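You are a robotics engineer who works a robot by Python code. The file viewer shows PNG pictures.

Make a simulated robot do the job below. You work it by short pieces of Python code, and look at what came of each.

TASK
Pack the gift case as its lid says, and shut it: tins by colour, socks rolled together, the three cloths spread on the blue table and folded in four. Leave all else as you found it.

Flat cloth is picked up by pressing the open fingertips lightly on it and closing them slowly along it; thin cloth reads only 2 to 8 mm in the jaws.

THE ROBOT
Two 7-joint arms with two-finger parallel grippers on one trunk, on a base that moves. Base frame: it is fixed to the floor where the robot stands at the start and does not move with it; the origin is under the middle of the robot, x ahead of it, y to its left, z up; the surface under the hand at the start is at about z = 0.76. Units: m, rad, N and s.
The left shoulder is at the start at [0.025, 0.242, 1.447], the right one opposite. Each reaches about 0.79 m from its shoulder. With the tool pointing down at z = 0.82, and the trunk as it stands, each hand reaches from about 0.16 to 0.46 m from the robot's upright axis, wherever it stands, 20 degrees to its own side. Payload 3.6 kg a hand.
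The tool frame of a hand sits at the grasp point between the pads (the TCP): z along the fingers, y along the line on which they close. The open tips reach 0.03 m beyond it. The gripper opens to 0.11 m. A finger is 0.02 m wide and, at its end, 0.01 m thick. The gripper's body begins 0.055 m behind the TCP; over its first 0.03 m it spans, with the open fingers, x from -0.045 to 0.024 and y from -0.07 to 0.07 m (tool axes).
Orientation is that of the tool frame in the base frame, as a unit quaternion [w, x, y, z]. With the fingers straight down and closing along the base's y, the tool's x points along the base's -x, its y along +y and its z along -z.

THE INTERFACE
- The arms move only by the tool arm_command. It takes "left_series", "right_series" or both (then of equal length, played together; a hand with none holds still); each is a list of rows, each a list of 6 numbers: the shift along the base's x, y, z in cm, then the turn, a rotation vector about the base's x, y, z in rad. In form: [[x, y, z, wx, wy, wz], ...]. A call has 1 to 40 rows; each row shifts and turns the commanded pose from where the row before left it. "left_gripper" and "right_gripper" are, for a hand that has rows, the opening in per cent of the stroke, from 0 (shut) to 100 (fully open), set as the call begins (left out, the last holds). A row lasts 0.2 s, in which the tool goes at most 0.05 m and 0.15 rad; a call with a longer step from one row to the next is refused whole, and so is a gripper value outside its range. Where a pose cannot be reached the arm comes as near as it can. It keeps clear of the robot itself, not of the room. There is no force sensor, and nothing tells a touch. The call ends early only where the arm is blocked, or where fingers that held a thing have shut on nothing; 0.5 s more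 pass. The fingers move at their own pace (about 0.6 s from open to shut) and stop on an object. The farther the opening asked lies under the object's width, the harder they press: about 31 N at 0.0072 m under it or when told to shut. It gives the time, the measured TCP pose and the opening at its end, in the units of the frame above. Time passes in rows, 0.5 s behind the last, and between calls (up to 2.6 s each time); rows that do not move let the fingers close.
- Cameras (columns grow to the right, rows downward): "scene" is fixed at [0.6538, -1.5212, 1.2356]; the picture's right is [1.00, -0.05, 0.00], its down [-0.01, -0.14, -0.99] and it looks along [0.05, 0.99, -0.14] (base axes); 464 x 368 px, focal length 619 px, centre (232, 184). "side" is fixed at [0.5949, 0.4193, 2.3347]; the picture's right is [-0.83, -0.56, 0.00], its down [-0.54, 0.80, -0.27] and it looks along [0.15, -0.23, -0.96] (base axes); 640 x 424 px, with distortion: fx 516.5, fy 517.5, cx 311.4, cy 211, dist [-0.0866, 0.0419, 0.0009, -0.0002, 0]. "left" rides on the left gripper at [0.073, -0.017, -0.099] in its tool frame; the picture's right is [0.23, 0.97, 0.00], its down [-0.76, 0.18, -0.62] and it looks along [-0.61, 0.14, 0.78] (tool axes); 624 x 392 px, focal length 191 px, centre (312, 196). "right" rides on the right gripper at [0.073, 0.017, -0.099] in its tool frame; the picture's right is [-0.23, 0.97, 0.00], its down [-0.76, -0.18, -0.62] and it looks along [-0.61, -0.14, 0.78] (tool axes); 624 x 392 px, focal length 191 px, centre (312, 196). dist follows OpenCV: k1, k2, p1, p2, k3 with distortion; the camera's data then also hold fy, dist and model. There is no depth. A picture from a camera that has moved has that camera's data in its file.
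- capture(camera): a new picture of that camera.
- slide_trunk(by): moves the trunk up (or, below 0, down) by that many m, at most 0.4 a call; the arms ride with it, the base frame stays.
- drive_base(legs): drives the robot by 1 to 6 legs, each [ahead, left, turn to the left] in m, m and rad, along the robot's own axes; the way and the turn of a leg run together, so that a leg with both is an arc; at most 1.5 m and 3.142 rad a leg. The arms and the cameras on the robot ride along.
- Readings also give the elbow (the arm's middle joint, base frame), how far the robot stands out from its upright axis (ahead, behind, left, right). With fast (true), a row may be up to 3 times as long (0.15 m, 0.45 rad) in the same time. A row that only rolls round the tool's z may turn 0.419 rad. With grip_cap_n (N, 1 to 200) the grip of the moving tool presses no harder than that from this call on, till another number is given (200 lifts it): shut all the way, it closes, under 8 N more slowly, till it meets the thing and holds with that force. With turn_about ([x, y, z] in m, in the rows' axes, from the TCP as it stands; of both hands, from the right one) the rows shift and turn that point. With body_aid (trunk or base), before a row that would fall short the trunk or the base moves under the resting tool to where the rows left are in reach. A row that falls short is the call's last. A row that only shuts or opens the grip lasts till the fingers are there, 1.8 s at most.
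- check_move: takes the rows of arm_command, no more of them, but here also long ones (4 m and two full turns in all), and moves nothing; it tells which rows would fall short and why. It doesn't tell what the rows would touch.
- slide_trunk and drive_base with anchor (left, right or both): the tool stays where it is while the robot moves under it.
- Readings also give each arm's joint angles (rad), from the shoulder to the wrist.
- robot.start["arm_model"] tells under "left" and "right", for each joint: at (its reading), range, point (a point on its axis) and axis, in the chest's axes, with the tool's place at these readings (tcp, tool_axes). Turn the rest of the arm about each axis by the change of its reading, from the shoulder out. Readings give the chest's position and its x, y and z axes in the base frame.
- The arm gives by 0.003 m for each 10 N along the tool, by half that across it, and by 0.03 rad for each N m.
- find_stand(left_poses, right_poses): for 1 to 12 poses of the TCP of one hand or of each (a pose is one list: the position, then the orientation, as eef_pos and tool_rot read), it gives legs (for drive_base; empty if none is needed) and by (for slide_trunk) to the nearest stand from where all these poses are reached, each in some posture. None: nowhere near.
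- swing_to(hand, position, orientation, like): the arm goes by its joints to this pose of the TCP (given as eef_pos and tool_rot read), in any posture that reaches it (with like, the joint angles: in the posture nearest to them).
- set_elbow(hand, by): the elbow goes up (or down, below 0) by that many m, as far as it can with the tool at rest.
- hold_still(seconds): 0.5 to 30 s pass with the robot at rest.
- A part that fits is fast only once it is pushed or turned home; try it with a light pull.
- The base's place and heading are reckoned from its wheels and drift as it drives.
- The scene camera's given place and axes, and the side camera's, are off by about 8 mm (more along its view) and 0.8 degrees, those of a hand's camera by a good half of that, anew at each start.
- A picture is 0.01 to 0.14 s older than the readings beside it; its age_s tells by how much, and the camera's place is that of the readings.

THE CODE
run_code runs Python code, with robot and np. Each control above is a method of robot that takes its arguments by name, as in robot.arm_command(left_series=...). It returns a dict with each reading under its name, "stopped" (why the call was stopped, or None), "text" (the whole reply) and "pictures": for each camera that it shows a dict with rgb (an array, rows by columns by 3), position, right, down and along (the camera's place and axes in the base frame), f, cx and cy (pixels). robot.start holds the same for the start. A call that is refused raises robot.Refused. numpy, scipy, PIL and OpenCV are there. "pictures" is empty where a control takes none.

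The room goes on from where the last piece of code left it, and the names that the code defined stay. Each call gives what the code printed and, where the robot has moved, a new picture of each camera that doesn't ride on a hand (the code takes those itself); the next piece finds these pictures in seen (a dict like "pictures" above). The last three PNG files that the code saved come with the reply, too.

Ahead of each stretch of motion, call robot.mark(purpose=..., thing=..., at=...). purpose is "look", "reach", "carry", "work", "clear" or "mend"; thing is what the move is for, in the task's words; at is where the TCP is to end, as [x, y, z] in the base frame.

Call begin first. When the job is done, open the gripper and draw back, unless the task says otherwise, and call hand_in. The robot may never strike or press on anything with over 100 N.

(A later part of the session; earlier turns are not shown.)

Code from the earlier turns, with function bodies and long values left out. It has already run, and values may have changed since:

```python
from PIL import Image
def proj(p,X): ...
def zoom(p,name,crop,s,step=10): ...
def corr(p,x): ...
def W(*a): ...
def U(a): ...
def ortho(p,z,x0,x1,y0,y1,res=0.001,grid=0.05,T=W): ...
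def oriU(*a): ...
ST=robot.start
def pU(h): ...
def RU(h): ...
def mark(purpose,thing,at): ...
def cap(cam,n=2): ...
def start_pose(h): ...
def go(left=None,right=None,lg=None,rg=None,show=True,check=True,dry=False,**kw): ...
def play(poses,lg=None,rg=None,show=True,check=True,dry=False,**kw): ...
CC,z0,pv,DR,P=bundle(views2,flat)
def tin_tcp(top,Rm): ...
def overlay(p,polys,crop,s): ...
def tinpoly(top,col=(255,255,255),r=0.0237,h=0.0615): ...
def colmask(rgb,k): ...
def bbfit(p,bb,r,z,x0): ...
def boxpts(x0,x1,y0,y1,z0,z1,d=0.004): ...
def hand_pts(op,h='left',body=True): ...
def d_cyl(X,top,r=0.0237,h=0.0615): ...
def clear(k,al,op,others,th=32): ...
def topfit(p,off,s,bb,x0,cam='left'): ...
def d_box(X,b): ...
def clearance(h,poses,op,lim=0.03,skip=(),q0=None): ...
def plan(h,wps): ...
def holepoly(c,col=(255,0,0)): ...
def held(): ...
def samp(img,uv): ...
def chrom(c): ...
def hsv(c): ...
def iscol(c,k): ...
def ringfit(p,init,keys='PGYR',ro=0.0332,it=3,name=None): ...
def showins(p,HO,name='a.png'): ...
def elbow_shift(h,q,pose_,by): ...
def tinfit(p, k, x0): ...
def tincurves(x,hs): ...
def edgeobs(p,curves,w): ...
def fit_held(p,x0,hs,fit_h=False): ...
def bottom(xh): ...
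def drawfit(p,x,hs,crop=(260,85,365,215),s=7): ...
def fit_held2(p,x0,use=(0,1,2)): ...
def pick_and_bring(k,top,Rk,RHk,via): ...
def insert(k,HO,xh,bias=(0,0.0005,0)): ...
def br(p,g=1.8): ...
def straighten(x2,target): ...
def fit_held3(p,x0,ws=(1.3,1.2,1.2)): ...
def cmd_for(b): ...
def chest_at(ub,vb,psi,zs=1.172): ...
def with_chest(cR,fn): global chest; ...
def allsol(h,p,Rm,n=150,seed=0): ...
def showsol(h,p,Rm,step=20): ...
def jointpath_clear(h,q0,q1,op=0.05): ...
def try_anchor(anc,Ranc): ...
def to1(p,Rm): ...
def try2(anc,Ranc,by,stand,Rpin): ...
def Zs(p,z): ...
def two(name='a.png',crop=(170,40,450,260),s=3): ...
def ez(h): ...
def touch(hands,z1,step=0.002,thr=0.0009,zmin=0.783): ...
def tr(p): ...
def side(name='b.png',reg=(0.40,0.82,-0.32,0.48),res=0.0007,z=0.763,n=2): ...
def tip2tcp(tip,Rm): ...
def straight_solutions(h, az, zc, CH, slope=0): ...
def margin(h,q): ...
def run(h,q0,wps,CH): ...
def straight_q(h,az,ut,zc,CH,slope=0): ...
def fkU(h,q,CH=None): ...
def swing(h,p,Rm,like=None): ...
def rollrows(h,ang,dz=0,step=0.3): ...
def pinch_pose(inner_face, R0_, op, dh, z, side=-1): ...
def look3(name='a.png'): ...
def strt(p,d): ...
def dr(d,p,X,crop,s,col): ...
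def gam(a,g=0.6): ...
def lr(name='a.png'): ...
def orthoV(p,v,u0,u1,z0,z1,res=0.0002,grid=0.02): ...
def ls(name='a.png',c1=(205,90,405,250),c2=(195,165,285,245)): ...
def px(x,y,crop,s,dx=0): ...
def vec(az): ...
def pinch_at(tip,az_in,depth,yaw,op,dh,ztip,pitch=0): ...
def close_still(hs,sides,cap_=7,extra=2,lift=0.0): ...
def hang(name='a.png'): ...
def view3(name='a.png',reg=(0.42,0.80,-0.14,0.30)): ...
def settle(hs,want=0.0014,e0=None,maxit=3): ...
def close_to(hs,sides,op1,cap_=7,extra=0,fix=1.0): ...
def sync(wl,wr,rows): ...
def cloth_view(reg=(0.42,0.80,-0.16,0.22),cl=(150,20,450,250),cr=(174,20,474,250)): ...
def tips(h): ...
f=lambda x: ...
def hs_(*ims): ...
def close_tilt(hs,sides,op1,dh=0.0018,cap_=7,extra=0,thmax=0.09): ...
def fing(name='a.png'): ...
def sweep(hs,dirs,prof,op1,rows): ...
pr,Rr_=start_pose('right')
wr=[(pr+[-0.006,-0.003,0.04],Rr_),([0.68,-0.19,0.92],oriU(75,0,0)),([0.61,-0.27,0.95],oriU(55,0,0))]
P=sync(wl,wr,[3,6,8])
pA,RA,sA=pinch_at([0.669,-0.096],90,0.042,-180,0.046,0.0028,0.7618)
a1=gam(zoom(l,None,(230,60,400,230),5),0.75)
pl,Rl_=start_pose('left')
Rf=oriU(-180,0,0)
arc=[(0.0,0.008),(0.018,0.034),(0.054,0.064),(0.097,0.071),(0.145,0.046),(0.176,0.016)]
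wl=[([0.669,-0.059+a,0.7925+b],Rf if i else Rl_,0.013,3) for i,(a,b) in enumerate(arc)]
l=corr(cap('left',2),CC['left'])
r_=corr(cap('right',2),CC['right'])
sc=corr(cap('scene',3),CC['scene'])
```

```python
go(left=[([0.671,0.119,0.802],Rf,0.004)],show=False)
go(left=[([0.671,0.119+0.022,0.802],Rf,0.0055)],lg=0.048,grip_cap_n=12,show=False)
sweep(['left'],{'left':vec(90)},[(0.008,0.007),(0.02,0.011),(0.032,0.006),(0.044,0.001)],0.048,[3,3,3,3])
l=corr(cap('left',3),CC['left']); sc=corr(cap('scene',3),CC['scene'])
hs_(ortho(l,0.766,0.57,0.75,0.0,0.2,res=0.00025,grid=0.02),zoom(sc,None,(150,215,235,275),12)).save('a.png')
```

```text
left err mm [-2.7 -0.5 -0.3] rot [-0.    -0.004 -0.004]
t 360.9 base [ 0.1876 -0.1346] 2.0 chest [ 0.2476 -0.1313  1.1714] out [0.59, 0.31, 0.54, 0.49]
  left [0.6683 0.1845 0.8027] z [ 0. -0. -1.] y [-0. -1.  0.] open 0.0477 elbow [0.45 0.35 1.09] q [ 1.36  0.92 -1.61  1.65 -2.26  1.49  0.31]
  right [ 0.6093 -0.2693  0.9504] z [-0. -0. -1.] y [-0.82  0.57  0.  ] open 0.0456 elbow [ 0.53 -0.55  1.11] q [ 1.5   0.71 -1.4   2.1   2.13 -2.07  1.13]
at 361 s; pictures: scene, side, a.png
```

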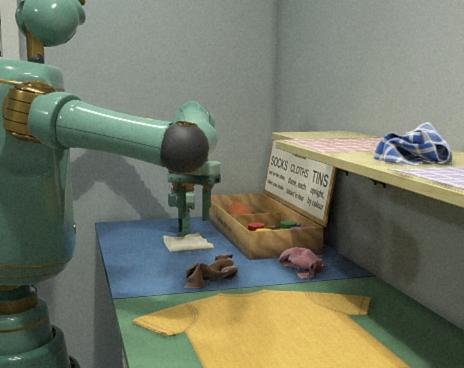

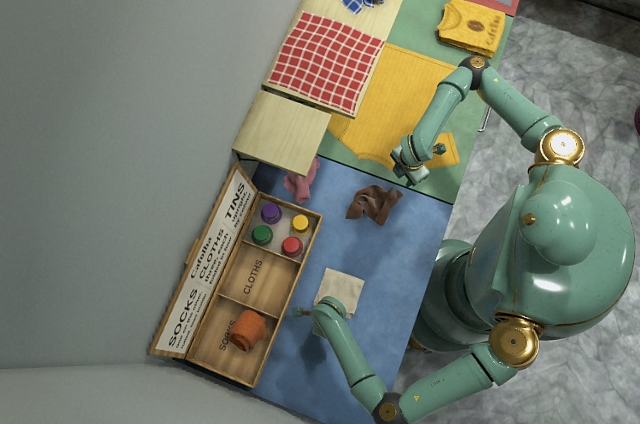

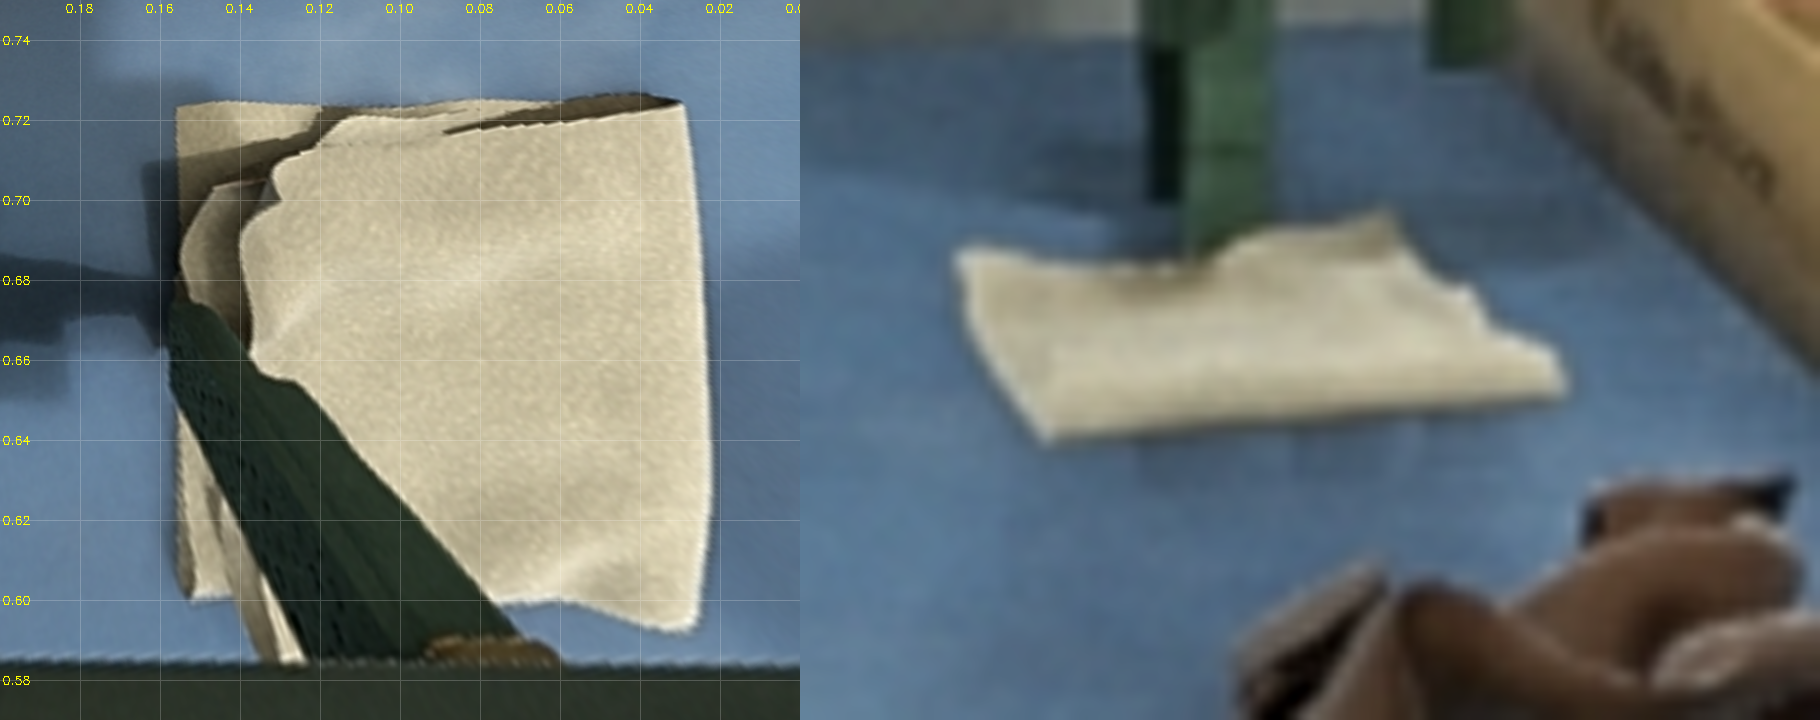

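```python
pA,RA,sA=pinch_at([0.655,0.1555],270,0.05,-180,0.054,0.0048,0.7645)
p0,R0_=start_pose('left')
mark('reach','cloths',pA)
go(left=[(p0+[0,0.0,0.02],None,0.01),(pA+[0,0.004,0.026],RA,0.014),(pA+[0,0,0.009],RA,0.007),(pA,RA,0.004)],lg=0.054,grip_cap_n=12,show=False)
settle(['left'],want=0.0022,e0={'left':0.0}); print(pU('left'),sA)
l=corr(cap('left',2),CC['left']); a1=gam(zoom(l,None,(230,60,400,230),5),0.75)
mark('work','cloths',pA+[0,-0.02,0])
close_tilt(['left'],{'left':sA},0.028,dh=0.0048,thmax=0.14)
l=corr(cap('left',2),CC['left']); hs_(a1,gam(zoom(l,None,(230,60,400,230),5),0.75)).save('a.png')
```

```text
give mm {'left': np.float64(1.8)}
[0.6524 0.1338 0.7943] 1
left err mm [-3.2  0.7  2. ] rot [ 0.009 -0.004 -0.   ]
t 365.8 base [ 0.1876 -0.1346] 2.0 chest [ 0.2468 -0.1311  1.1715] out [0.57, 0.31, 0.52, 0.49]
  left [0.6518 0.1238 0.7946] z [ 0.   -0.11 -0.99] y [-0.   -0.99  0.11] open 0.0282 elbow [0.45 0.34 1.07] q [ 1.29  0.86 -1.56  1.72 -2.25  1.43  0.44]
  right [ 0.6088 -0.2693  0.9508] z [-0. -0. -1.] y [-0.82  0.57 -0.  ] open 0.0456 elbow [ 0.53 -0.55  1.11] q [ 1.5   0.71 -1.4   2.1   2.13 -2.07  1.13]
at 366 s; pictures: scene, side, a.png
```

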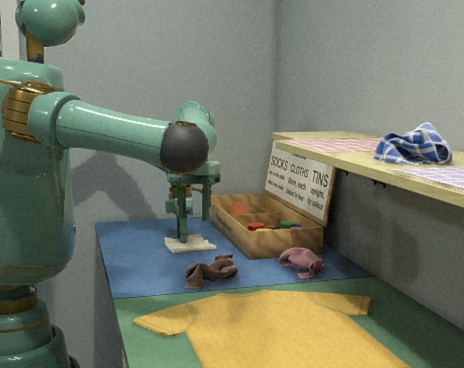

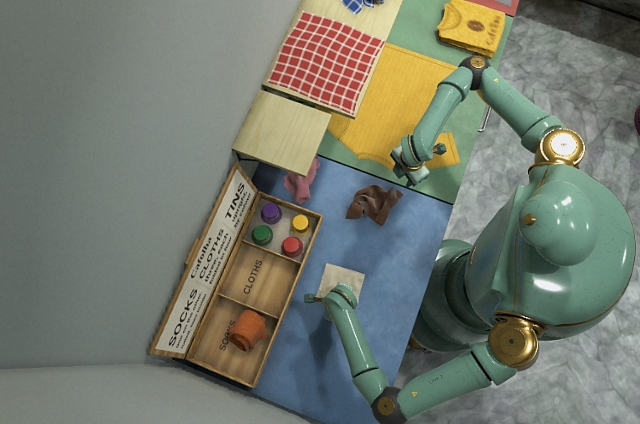

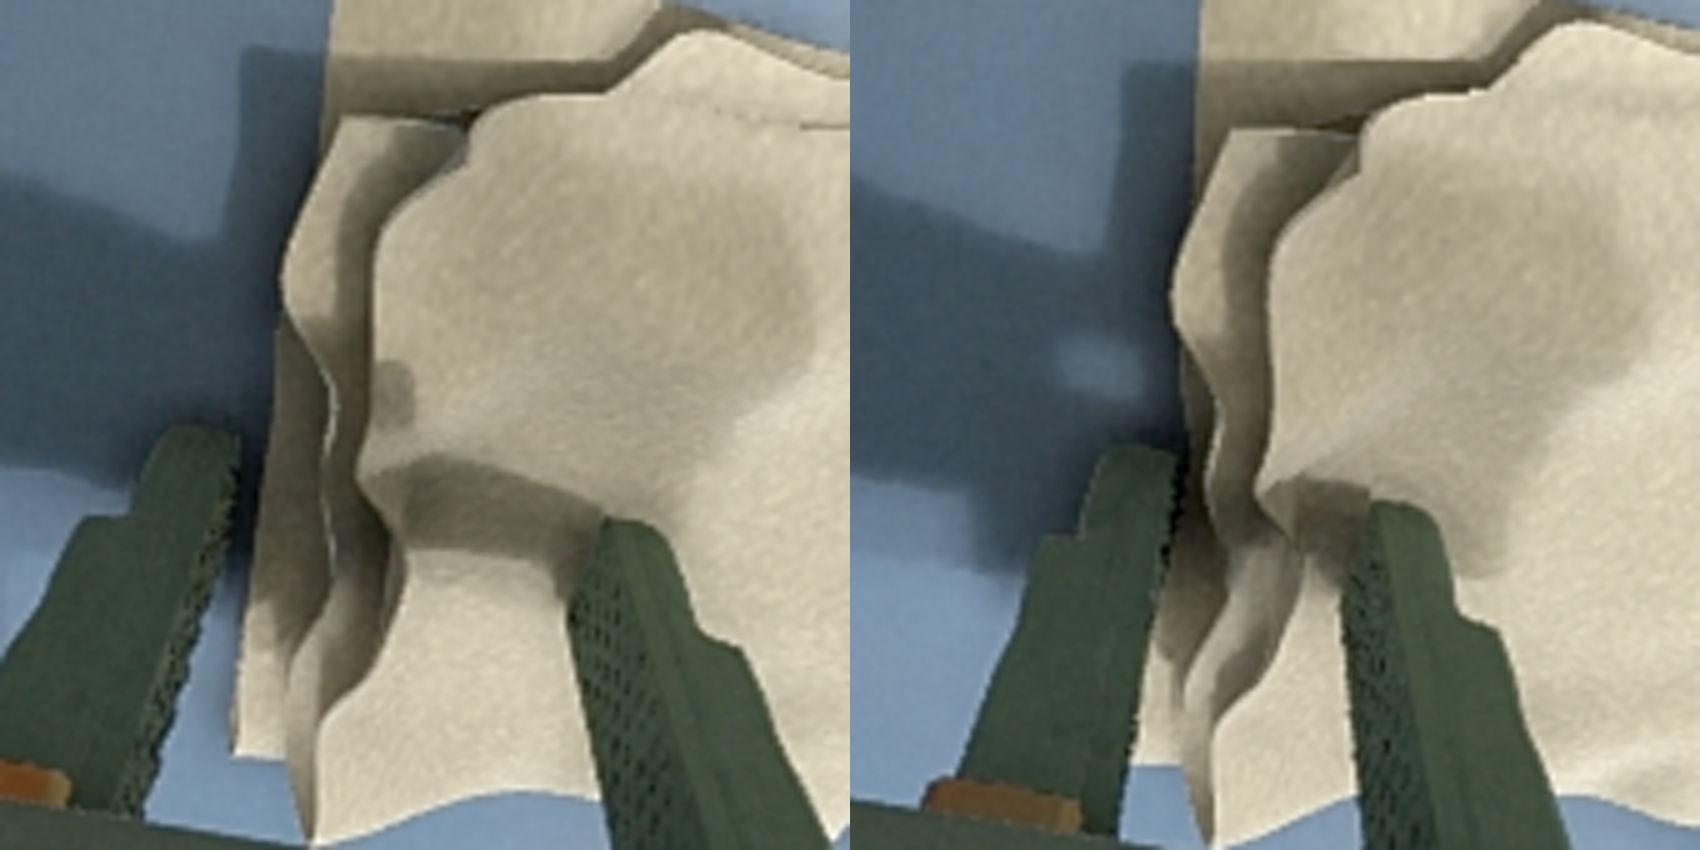

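```python
p0,R0_=start_pose('left'); outer=pU('left')+RU('left')@np.array([0,-ST['left_opening']/2,0.03]); print(outer)
pA,RA,sA=pinch_at([0.655,outer[1]-0.001],270,0.052,-180,0.054,0.0026,0.7622)
mark('mend','cloths',pA)
go(left=[(p0+[0,0,0.009],None,0.009),(pA+[0,0,0.014],RA,0.004,4),(pA,RA,0.005)],lg=0.054,grip_cap_n=12,show=False)
settle(['left'],want=0.0024,e0={'left':0.0}); print(pU('left'),sA)
l=corr(cap('left',2),CC['left']); a1=gam(zoom(l,None,(230,60,400,230),5),0.75)
close_tilt(['left'],{'left':sA},0.032,dh=0.0026,thmax=0.11)
l=corr(cap('left',2),CC['left']); hs_(a1,gam(zoom(l,None,(230,60,400,230),5),0.75)).save('a.png')
```

```text
[0.6519 0.1345 0.7632]
give mm {'left': np.float64(3.2)}
[0.6522 0.1084 0.7943] 1
left err mm [-1.9 -0.2  2.9] rot [ 0.007 -0.002 -0.   ]
t 369.7 base [ 0.1876 -0.1346] 2.0 chest [ 0.2471 -0.1317  1.1713] out [0.57, 0.31, 0.51, 0.49]
  left [0.6531 0.0989 0.7941] z [ 0.   -0.05 -1.  ] y [-0.   -1.    0.05] open 0.03 elbow [0.47 0.32 1.07] q [ 1.31  0.78 -1.6   1.72 -2.33  1.5   0.51]
  right [ 0.6088 -0.2695  0.9506] z [-0. -0. -1.] y [-0.82  0.57 -0.  ] open 0.0456 elbow [ 0.53 -0.55  1.11] q [ 1.5   0.71 -1.4   2.1   2.13 -2.07  1.13]
at 370 s; pictures: scene, side, a.png
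```

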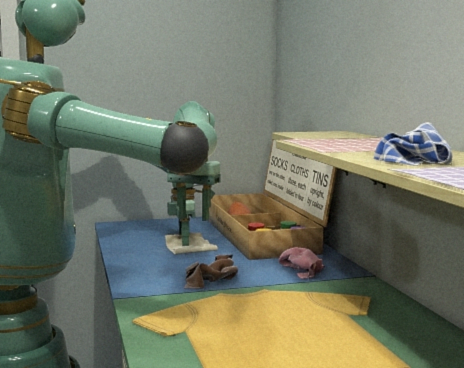

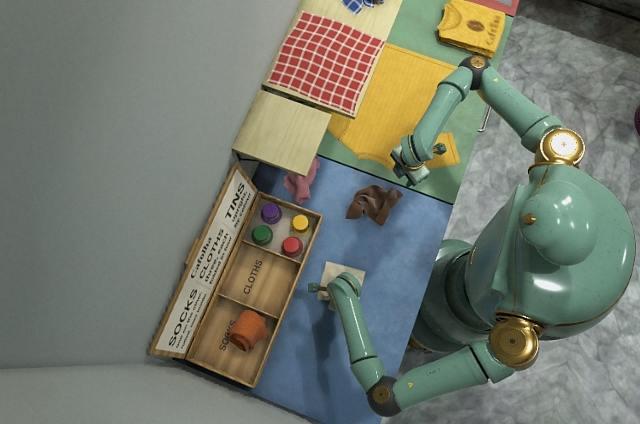

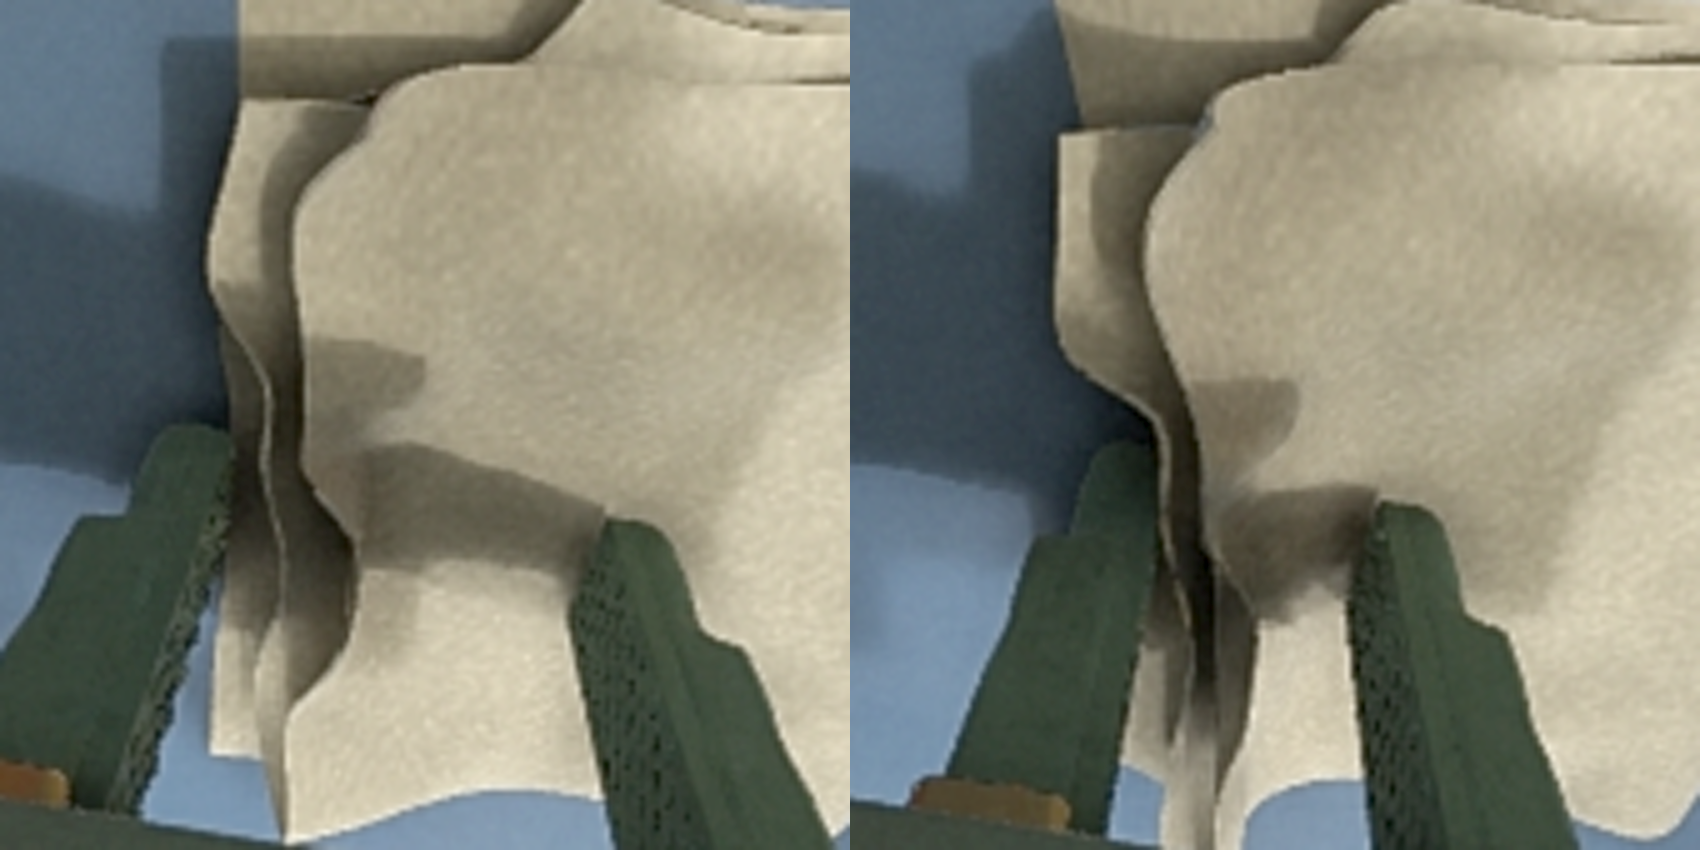

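```python
close_tilt(['left'],{'left':sA},0.0,dh=0.0026,thmax=0.11)
l=corr(cap('left',2),CC['left']); a1=gam(zoom(l,None,(220,40,410,230),4),0.75)
p0,R0_=start_pose('left')
mark('carry','cloths',[0.872,0.147,0.81])
go(left=[(p0+[0,0,0.012],None,0.006),(p0+[0.005,-0.012,0.07],oriU(-170,0,0),0.012),([0.68,0.09,0.935],oriU(-140,0,0),0.018)],lg=0,grip_cap_n=10)
l=corr(cap('left',2),CC['left']); sc=corr(cap('scene',3),CC['scene'])
hs_(a1,gam(zoom(l,None,(220,40,410,230),4),0.75),zoom(sc,None,(170,175,220,251),10)).save('a.png')
```

```text
left err mm [-2.4 -0.7  2.2] rot [ 0.003 -0.005 -0.   ]
t 372.2 base [ 0.1876 -0.1346] 2.0 chest [ 0.2471 -0.1314  1.1714] out [0.57, 0.31, 0.5, 0.49]
  left [0.6526 0.0874 0.7939] z [ 0.   -0.11 -0.99] y [-0.   -0.99  0.11] open 0.0054 elbow [0.47 0.32 1.06] q [ 1.29  0.78 -1.56  1.72 -2.3   1.46  0.51]
  right [ 0.6089 -0.2694  0.9507] z [-0. -0. -1.] y [-0.82  0.57 -0.  ] open 0.0456 elbow [ 0.53 -0.55  1.11] q [ 1.5   0.71 -1.4   2.1   2.13 -2.07  1.13]
left err mm [-2.  -1.  -0.4] rot [-0.005 -0.003 -0.002]
t 375.2 base [ 0.1876 -0.1346] 2.0 chest [ 0.2476 -0.1313  1.1713] out [0.57, 0.31, 0.5, 0.49]
  left [0.678  0.089  0.9346] z [ 0.   -0.01 -1.  ] y [ 0.64 -0.77  0.01] open 0.0051 elbow [0.49 0.31 1.13] q [ 1.55  0.76 -1.46  1.79 -2.33  1.92  1.06]
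  right [ 0.6093 -0.2694  0.9504] z [-0. -0. -1.] y [-0.82  0.57  0.  ] open 0.0456 elbow [ 0.53 -0.55  1.11] q [ 1.5   0.71 -1.4   2.1   2.13 -2.07  1.13]
at 376 s; pictures: scene, side
```

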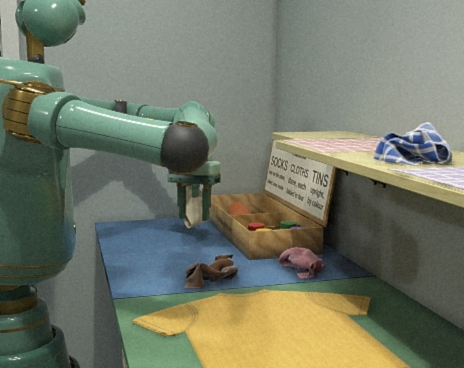

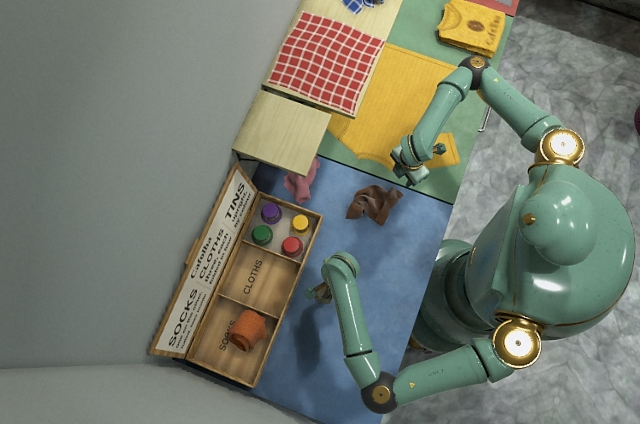

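View /workdir/runs/start0/a.png

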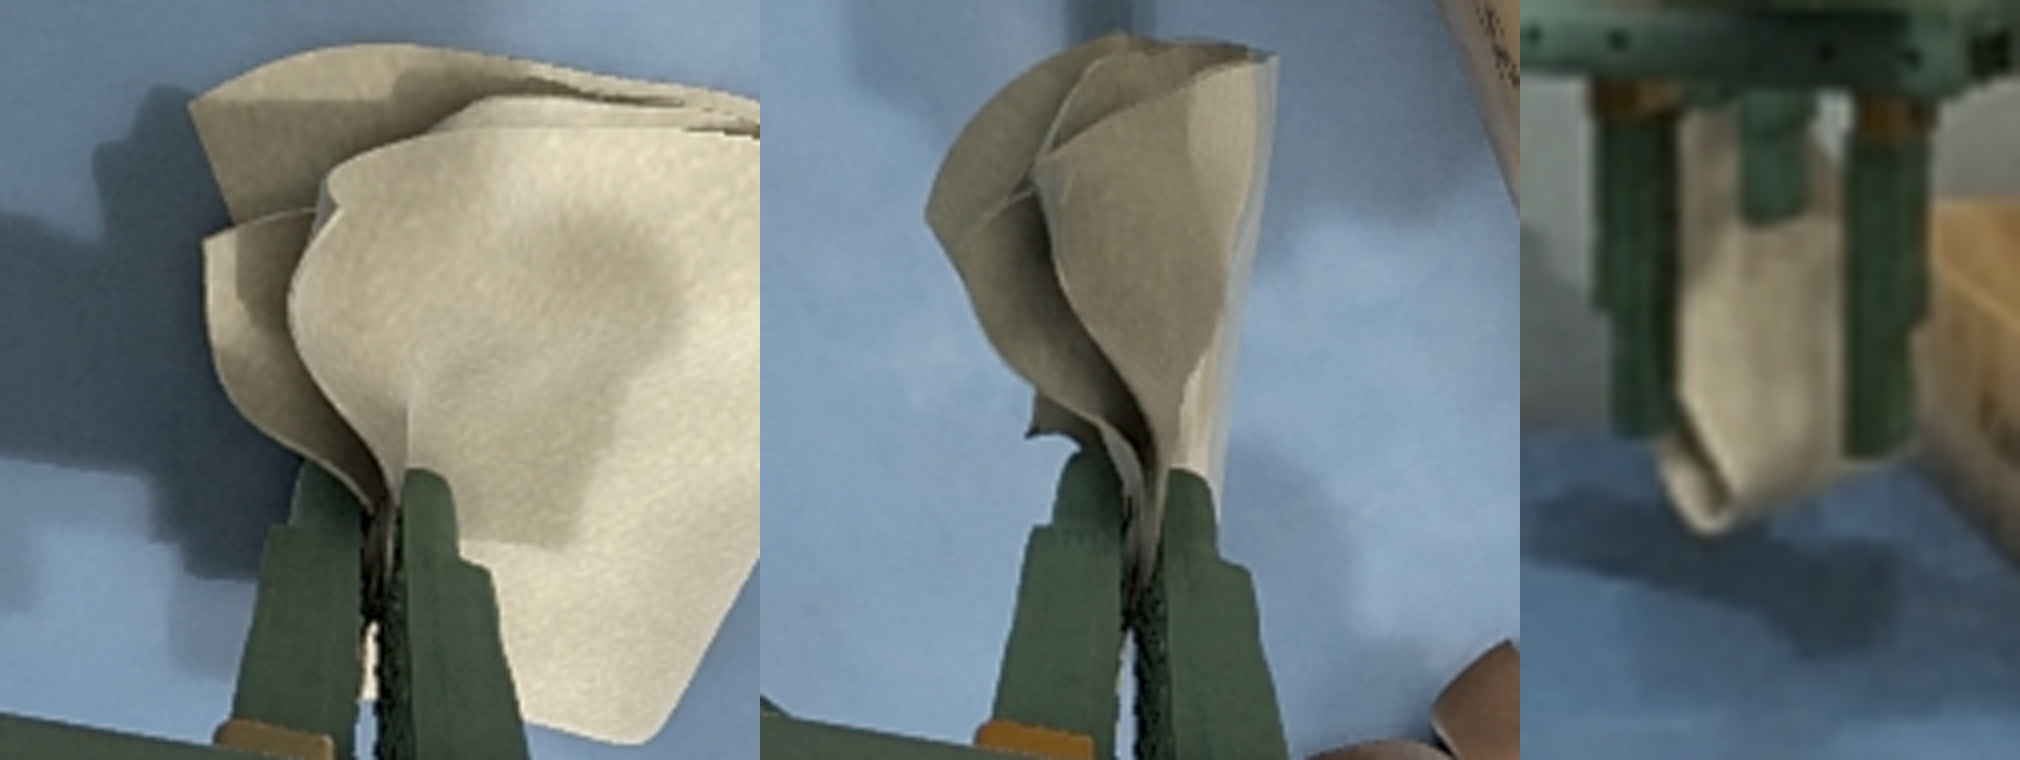

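```python
w=[([0.76,0.125,0.985],oriU(-105,0,10),0.025),([0.87,0.141,0.975],oriU(-90,0,28),0.025),([0.915,0.141,0.91],oriU(-90,0,34),0.018),([0.912,0.141,0.868],oriU(-90,0,32),0.01),([0.888,0.141,0.83],oriU(-90,0,23),0.009),([0.872,0.141,0.811],oriU(-90,0,17),0.007)]
o=clearance('left',plan('left',w),0.04); print(max(x[2][3][1] for x in o))
go(left=w)
def incase(name='a.png',z=0.775):
    l=corr(cap('left',3),CC['left']); sd=corr(cap('side',3),CC['side'])
    hs_(gam(zoom(l,None,(190,20,460,240),4),0.8),ortho(sd,z,0.77,1.01,0.03,0.26,res=0.000275)).save(name); return l,sd
l,sd=incase()
```

```text
left 27 rows; ik err 0.0002 end q [ 1.31  0.31 -1.17  0.67 -2.48  1.32  1.5 ] elbow [0.54 0.19 1.05] {('caseF', 'hand'): (0.01, 26), ('table', 'hand'): (0.015, 26)}
0.3130655953901037
left err mm [-2.7 -0.7 -0.2] rot [ 0.002 -0.003 -0.002]
t 381.4 base [ 0.1876 -0.1346] 2.0 chest [ 0.2473 -0.1313  1.1719] out [0.73, 0.31, 0.39, 0.49]
  left [0.8693 0.1403 0.8108] z [ 0.3   0.   -0.96] y [ 0.96 -0.    0.3 ] open 0.0045 elbow [0.54 0.2  1.06] q [ 1.32  0.34 -1.26  0.71 -2.41  1.3   1.55]
  right [ 0.6092 -0.2692  0.9505] z [-0. -0. -1.] y [-0.82  0.57  0.  ] open 0.0456 elbow [ 0.53 -0.55  1.11] q [ 1.5   0.71 -1.4   2.09  2.13 -2.07  1.13]
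at 381 s; pictures: scene, side, a.png
```

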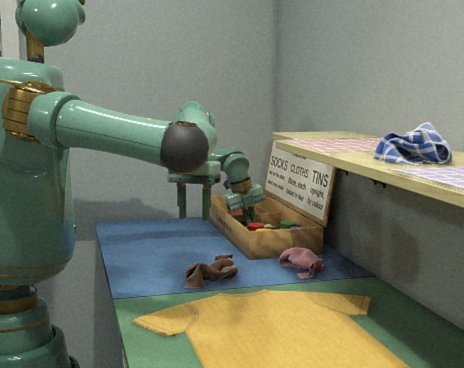

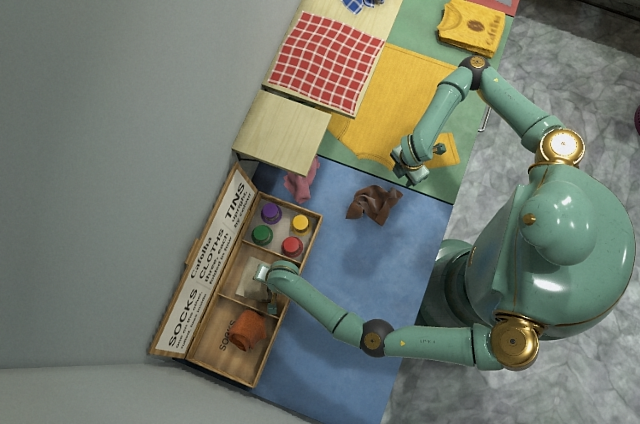

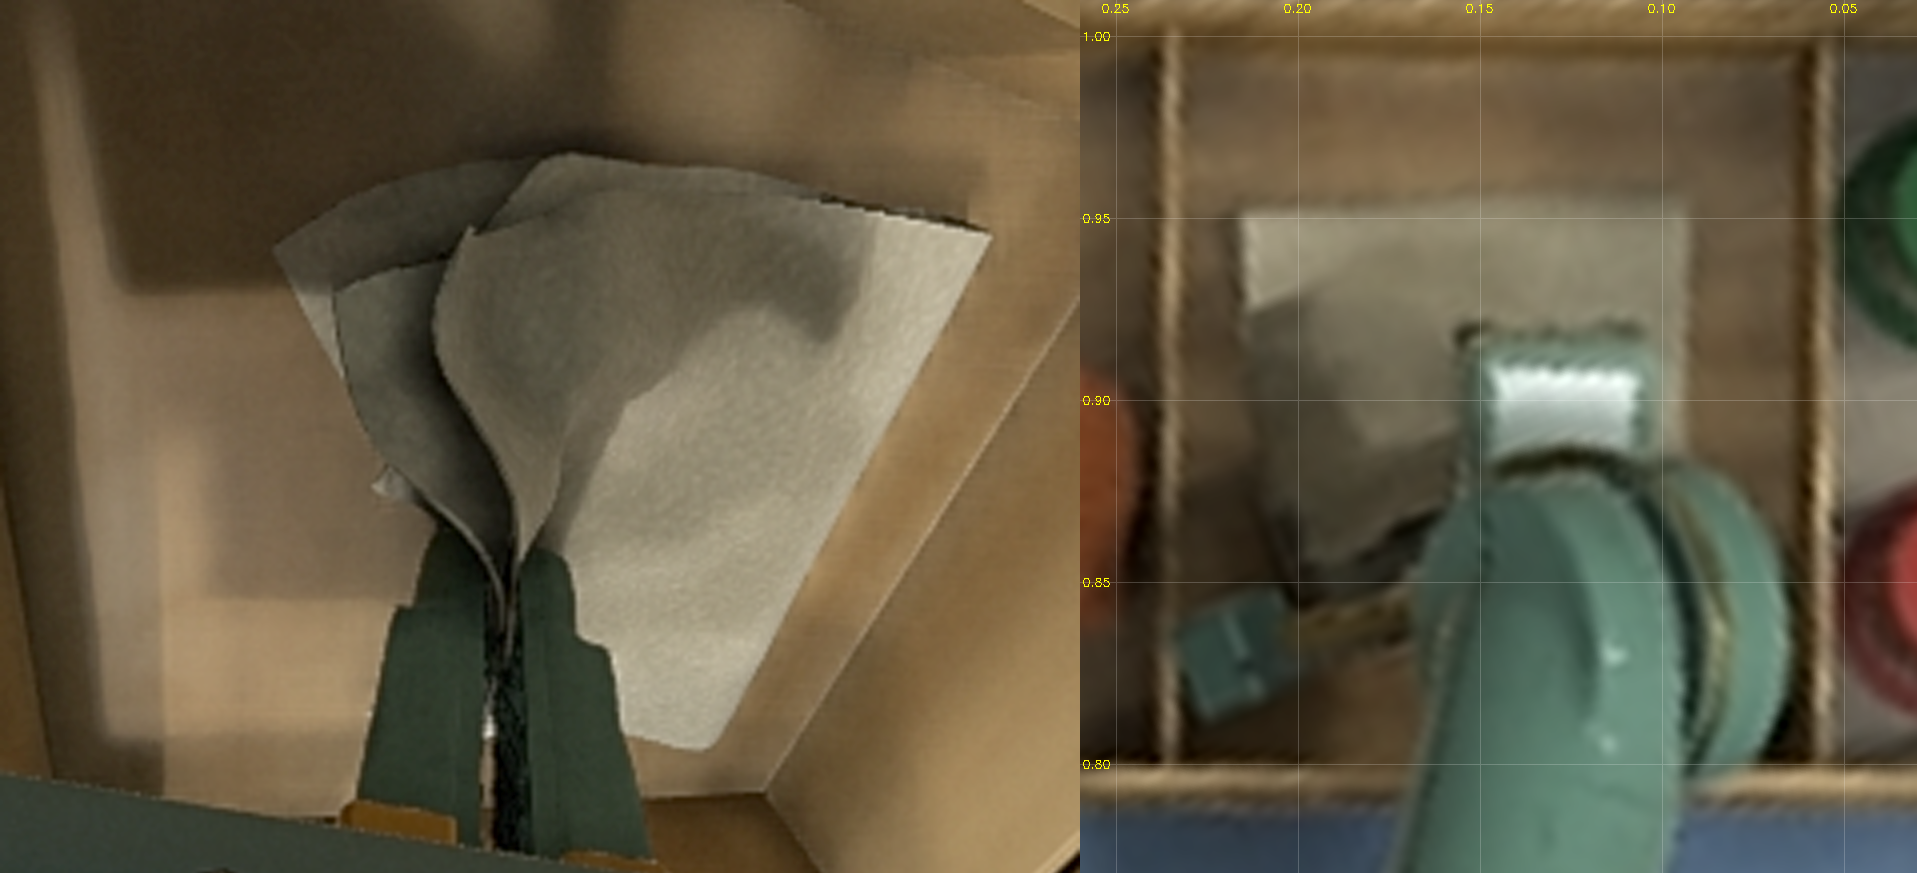

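```python
mark('clear','cloths',[0.84,0.141,0.90])
w=[([0.853,0.141,0.810],oriU(-90,0,10),0.005,4),([0.843,0.141,0.811],oriU(-90,0,8),0.004)]
o=clearance('left',plan('left',w),0.04)
go(left=w,lg=0.04,grip_cap_n=12,show=False)
l=corr(cap('left',2),CC['left']); a1=gam(zoom(l,None,(190,20,460,240),3),0.8)
go(left=[([0.842,0.141,0.85],oriU(-90,0,8),0.012),([0.835,0.141,0.905],oriU(-90,0,8),0.02)])
l=corr(cap('left',3),CC['left']); hs_(a1,gam(ortho(l,0.775,0.79,1.0,0.04,0.25,res=0.00032,grid=0.02),0.8)).save('a.png')
```

```text
left 7 rows; ik err 0.0002 end q [ 1.35  0.34 -1.31  0.68 -2.37  1.48  1.45] elbow [0.54 0.2  1.06] {('table', 'hand'): (0.015, 0), ('caseF', 'hand'): (0.006, 6)}
left err mm [-2.4 -1.1 -0.2] rot [ 0.003 -0.002 -0.003]
t 385.2 base [ 0.1876 -0.1346] 2.0 chest [ 0.2474 -0.1315  1.1718] out [0.7, 0.31, 0.43, 0.49]
  left [0.8326 0.1399 0.9048] z [ 0.14  0.   -0.99] y [ 0.99 -0.    0.14] open 0.0405 elbow [0.54 0.24 1.11] q [ 1.5   0.49 -1.36  1.01 -2.38  1.7   1.52]
  right [ 0.6094 -0.2694  0.9503] z [-0. -0. -1.] y [-0.82  0.57  0.  ] open 0.0456 elbow [ 0.53 -0.55  1.11] q [ 1.5   0.71 -1.4   2.09  2.13 -2.07  1.13]
at 385 s; pictures: scene, side, a.png
```

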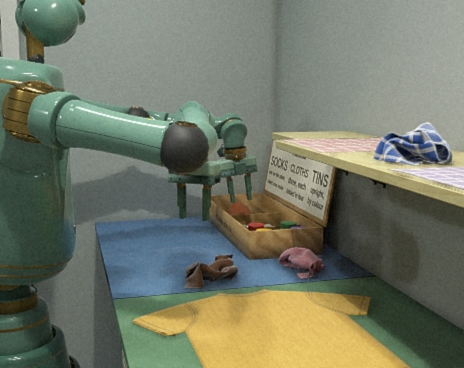

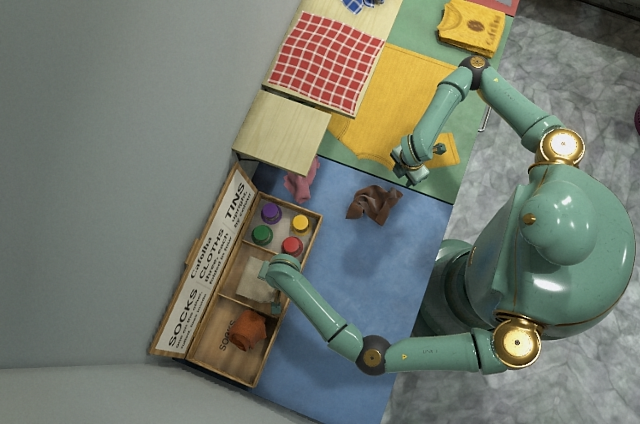

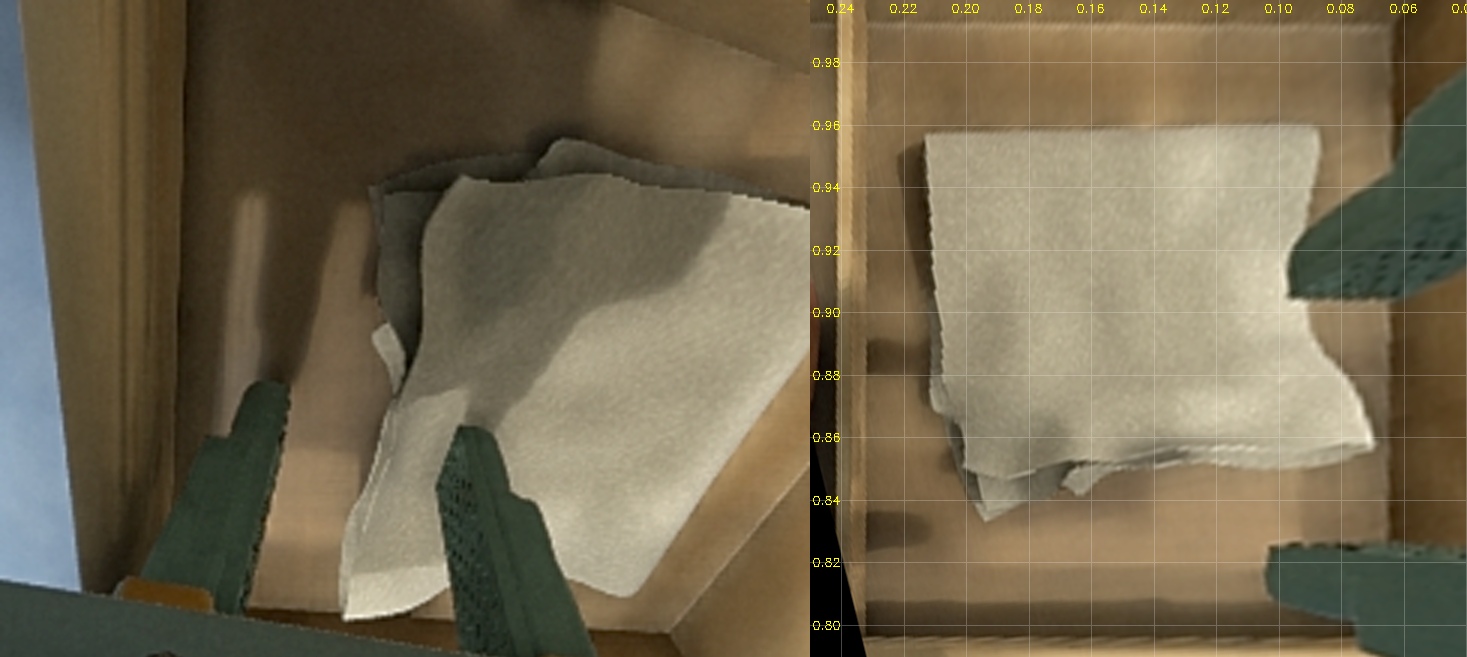

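```python
r_=corr(cap('right',8),CC['right']); sd=corr(cap('side',8),CC['side']); sc=corr(cap('scene',8),CC['scene'])
print(proj(r_,W([0.67,-0.2,0.78])),proj(sd,W([0.67,-0.2,0.78])))
hs_(gam(ortho(r_,0.78,0.57,0.77,-0.30,-0.10,res=0.00022,grid=0.02),0.6),gam(ortho(sd,0.78,0.57,0.77,-0.30,-0.10,res=0.00022,grid=0.02),0.6)).save('a.png')
Image.fromarray(gam(zoom(sc,None,(178,245,248,295),16),0.6)).save('b.png')
```

```text
[[319.2214 170.2063]] [[369.447  203.0509]]
at 385 s; pictures: a.png, b.png
```

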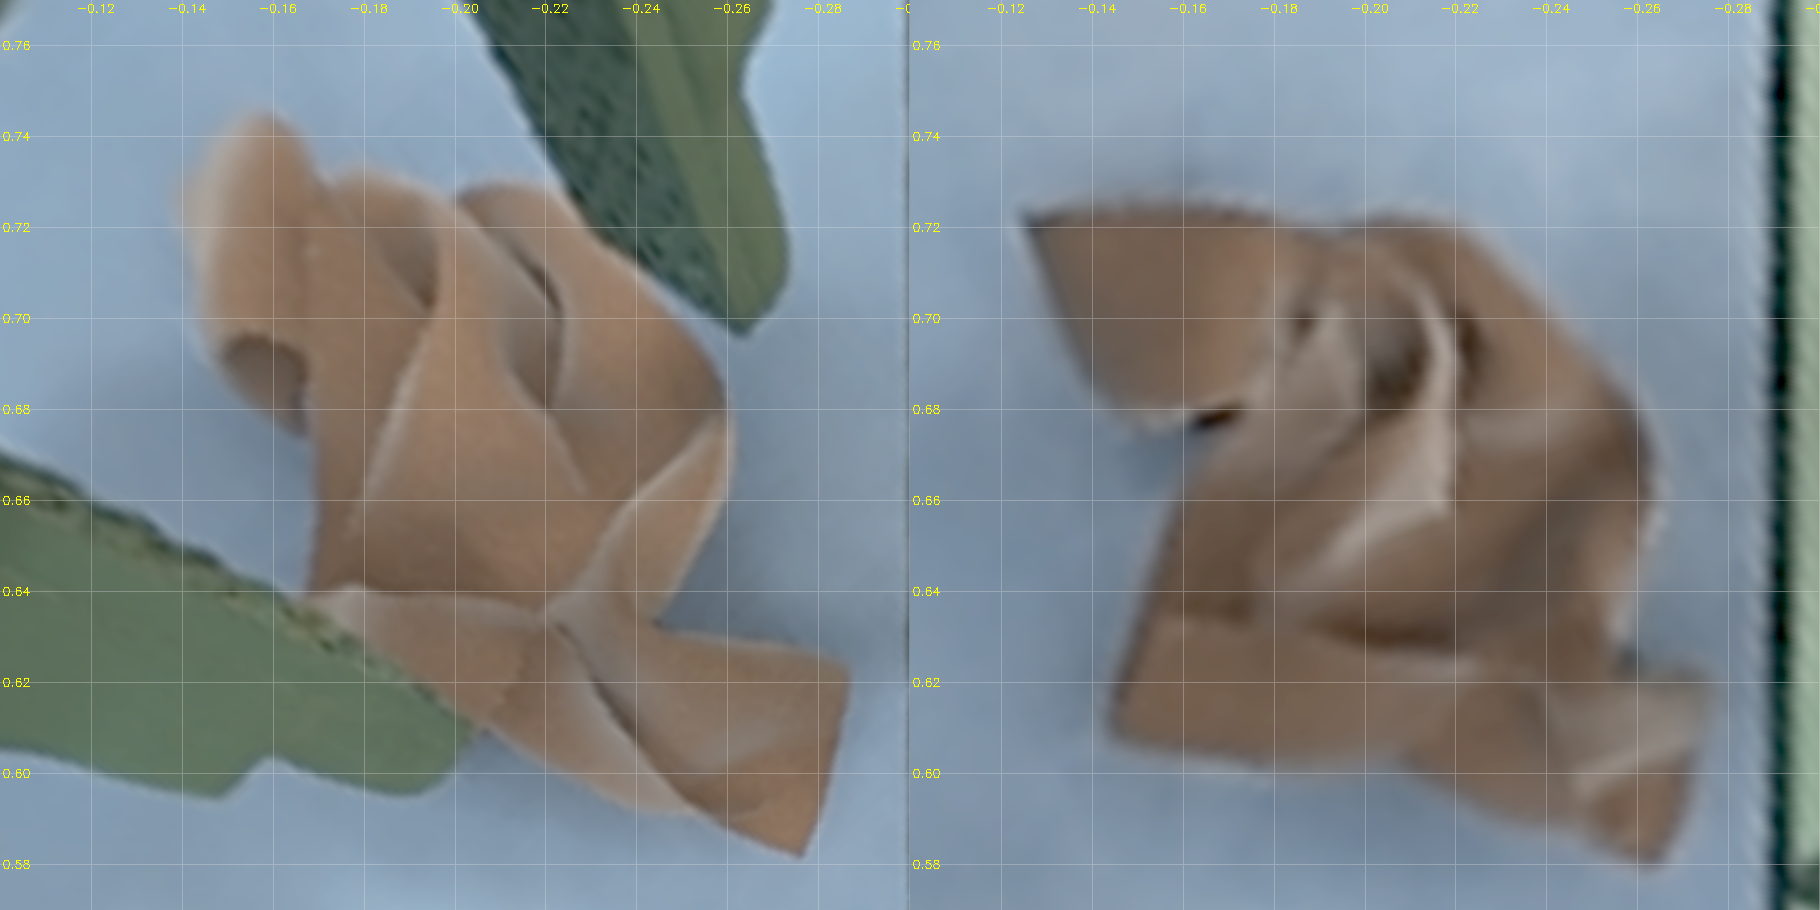

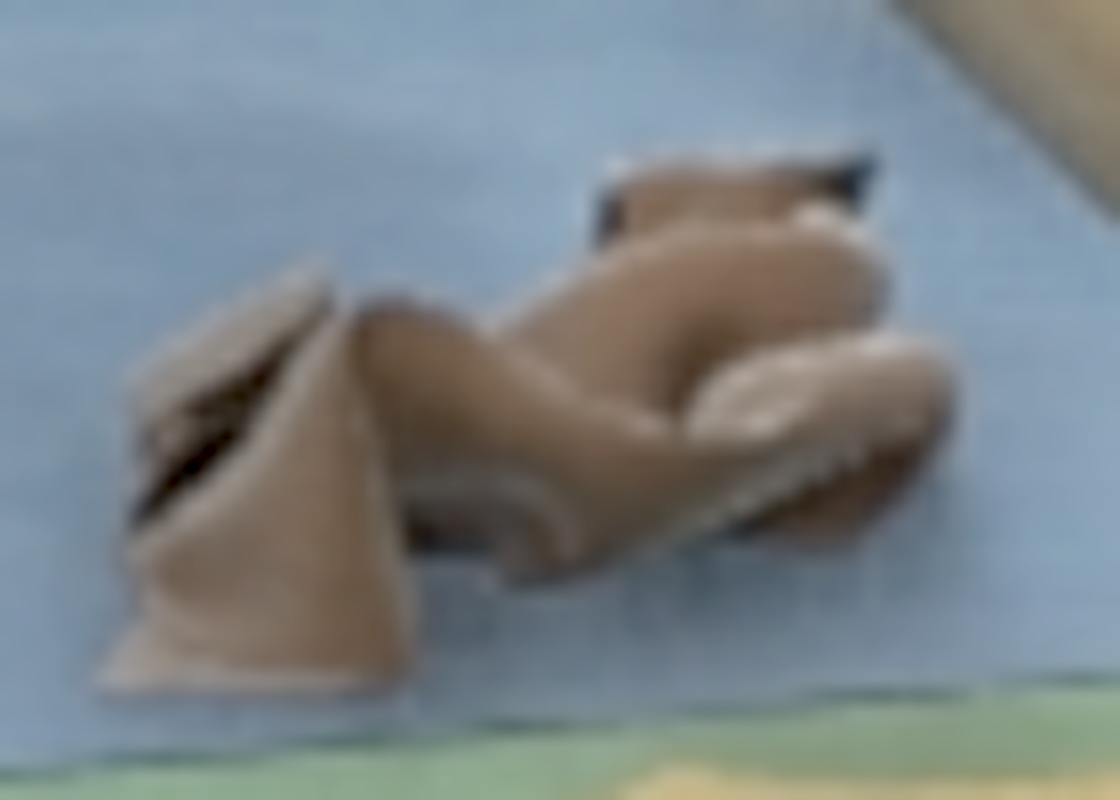

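```python
w=[([0.79,0.06,0.925],oriU(-135,0,0),0.03),([0.725,-0.085,0.885],oriU(-205,8,0),0.03)]
o=clearance('left',plan('left',w),0.04); print(max(x[2][3][1] for x in o))
mark('reach','cloths',[0.715,-0.135,0.80])
go(left=w)
l=corr(cap('left',8),CC['left']); print(U(l['position']),proj(l,W([0.67,-0.2,0.78])))
Image.fromarray(gam(zoom(l,None,(300,20,560,230),6),0.55)).save('a.png')
r_=corr(cap('right',8),CC['right']); Image.fromarray(gam(zoom(r_,None,(265,115,375,215),11),0.55)).save('b.png')
```

```text
left 16 rows; ik err 0.0 end q [ 1.61  0.1  -1.7   1.11 -2.12  1.83 -0.04] elbow [0.57 0.12 1.13] {}
0.2390751108422864
left err mm [-2.1 -0.8 -0.3] rot [-0.005  0.003 -0.005]
t 388.9 base [ 0.1876 -0.1346] 2.0 chest [ 0.2473 -0.1315  1.1718] out [0.65, 0.31, 0.31, 0.49]
  left [ 0.7229 -0.0858  0.8847] z [-0.13  0.05 -0.99] y [-0.43 -0.9   0.01] open 0.0405 elbow [0.57 0.13 1.13] q [ 1.62  0.1  -1.71  1.12 -2.1   1.81 -0.02]
  right [ 0.6093 -0.2693  0.9505] z [-0. -0. -1.] y [-0.82  0.57 -0.  ] open 0.0456 elbow [ 0.53 -0.55  1.11] q [ 1.5   0.71 -1.4   2.09  2.13 -2.07  1.13]
[ 0.8075 -0.1064  0.9741] [[424.6124 143.4831]]
at 389 s; pictures: scene, side, a.png, b.png
```

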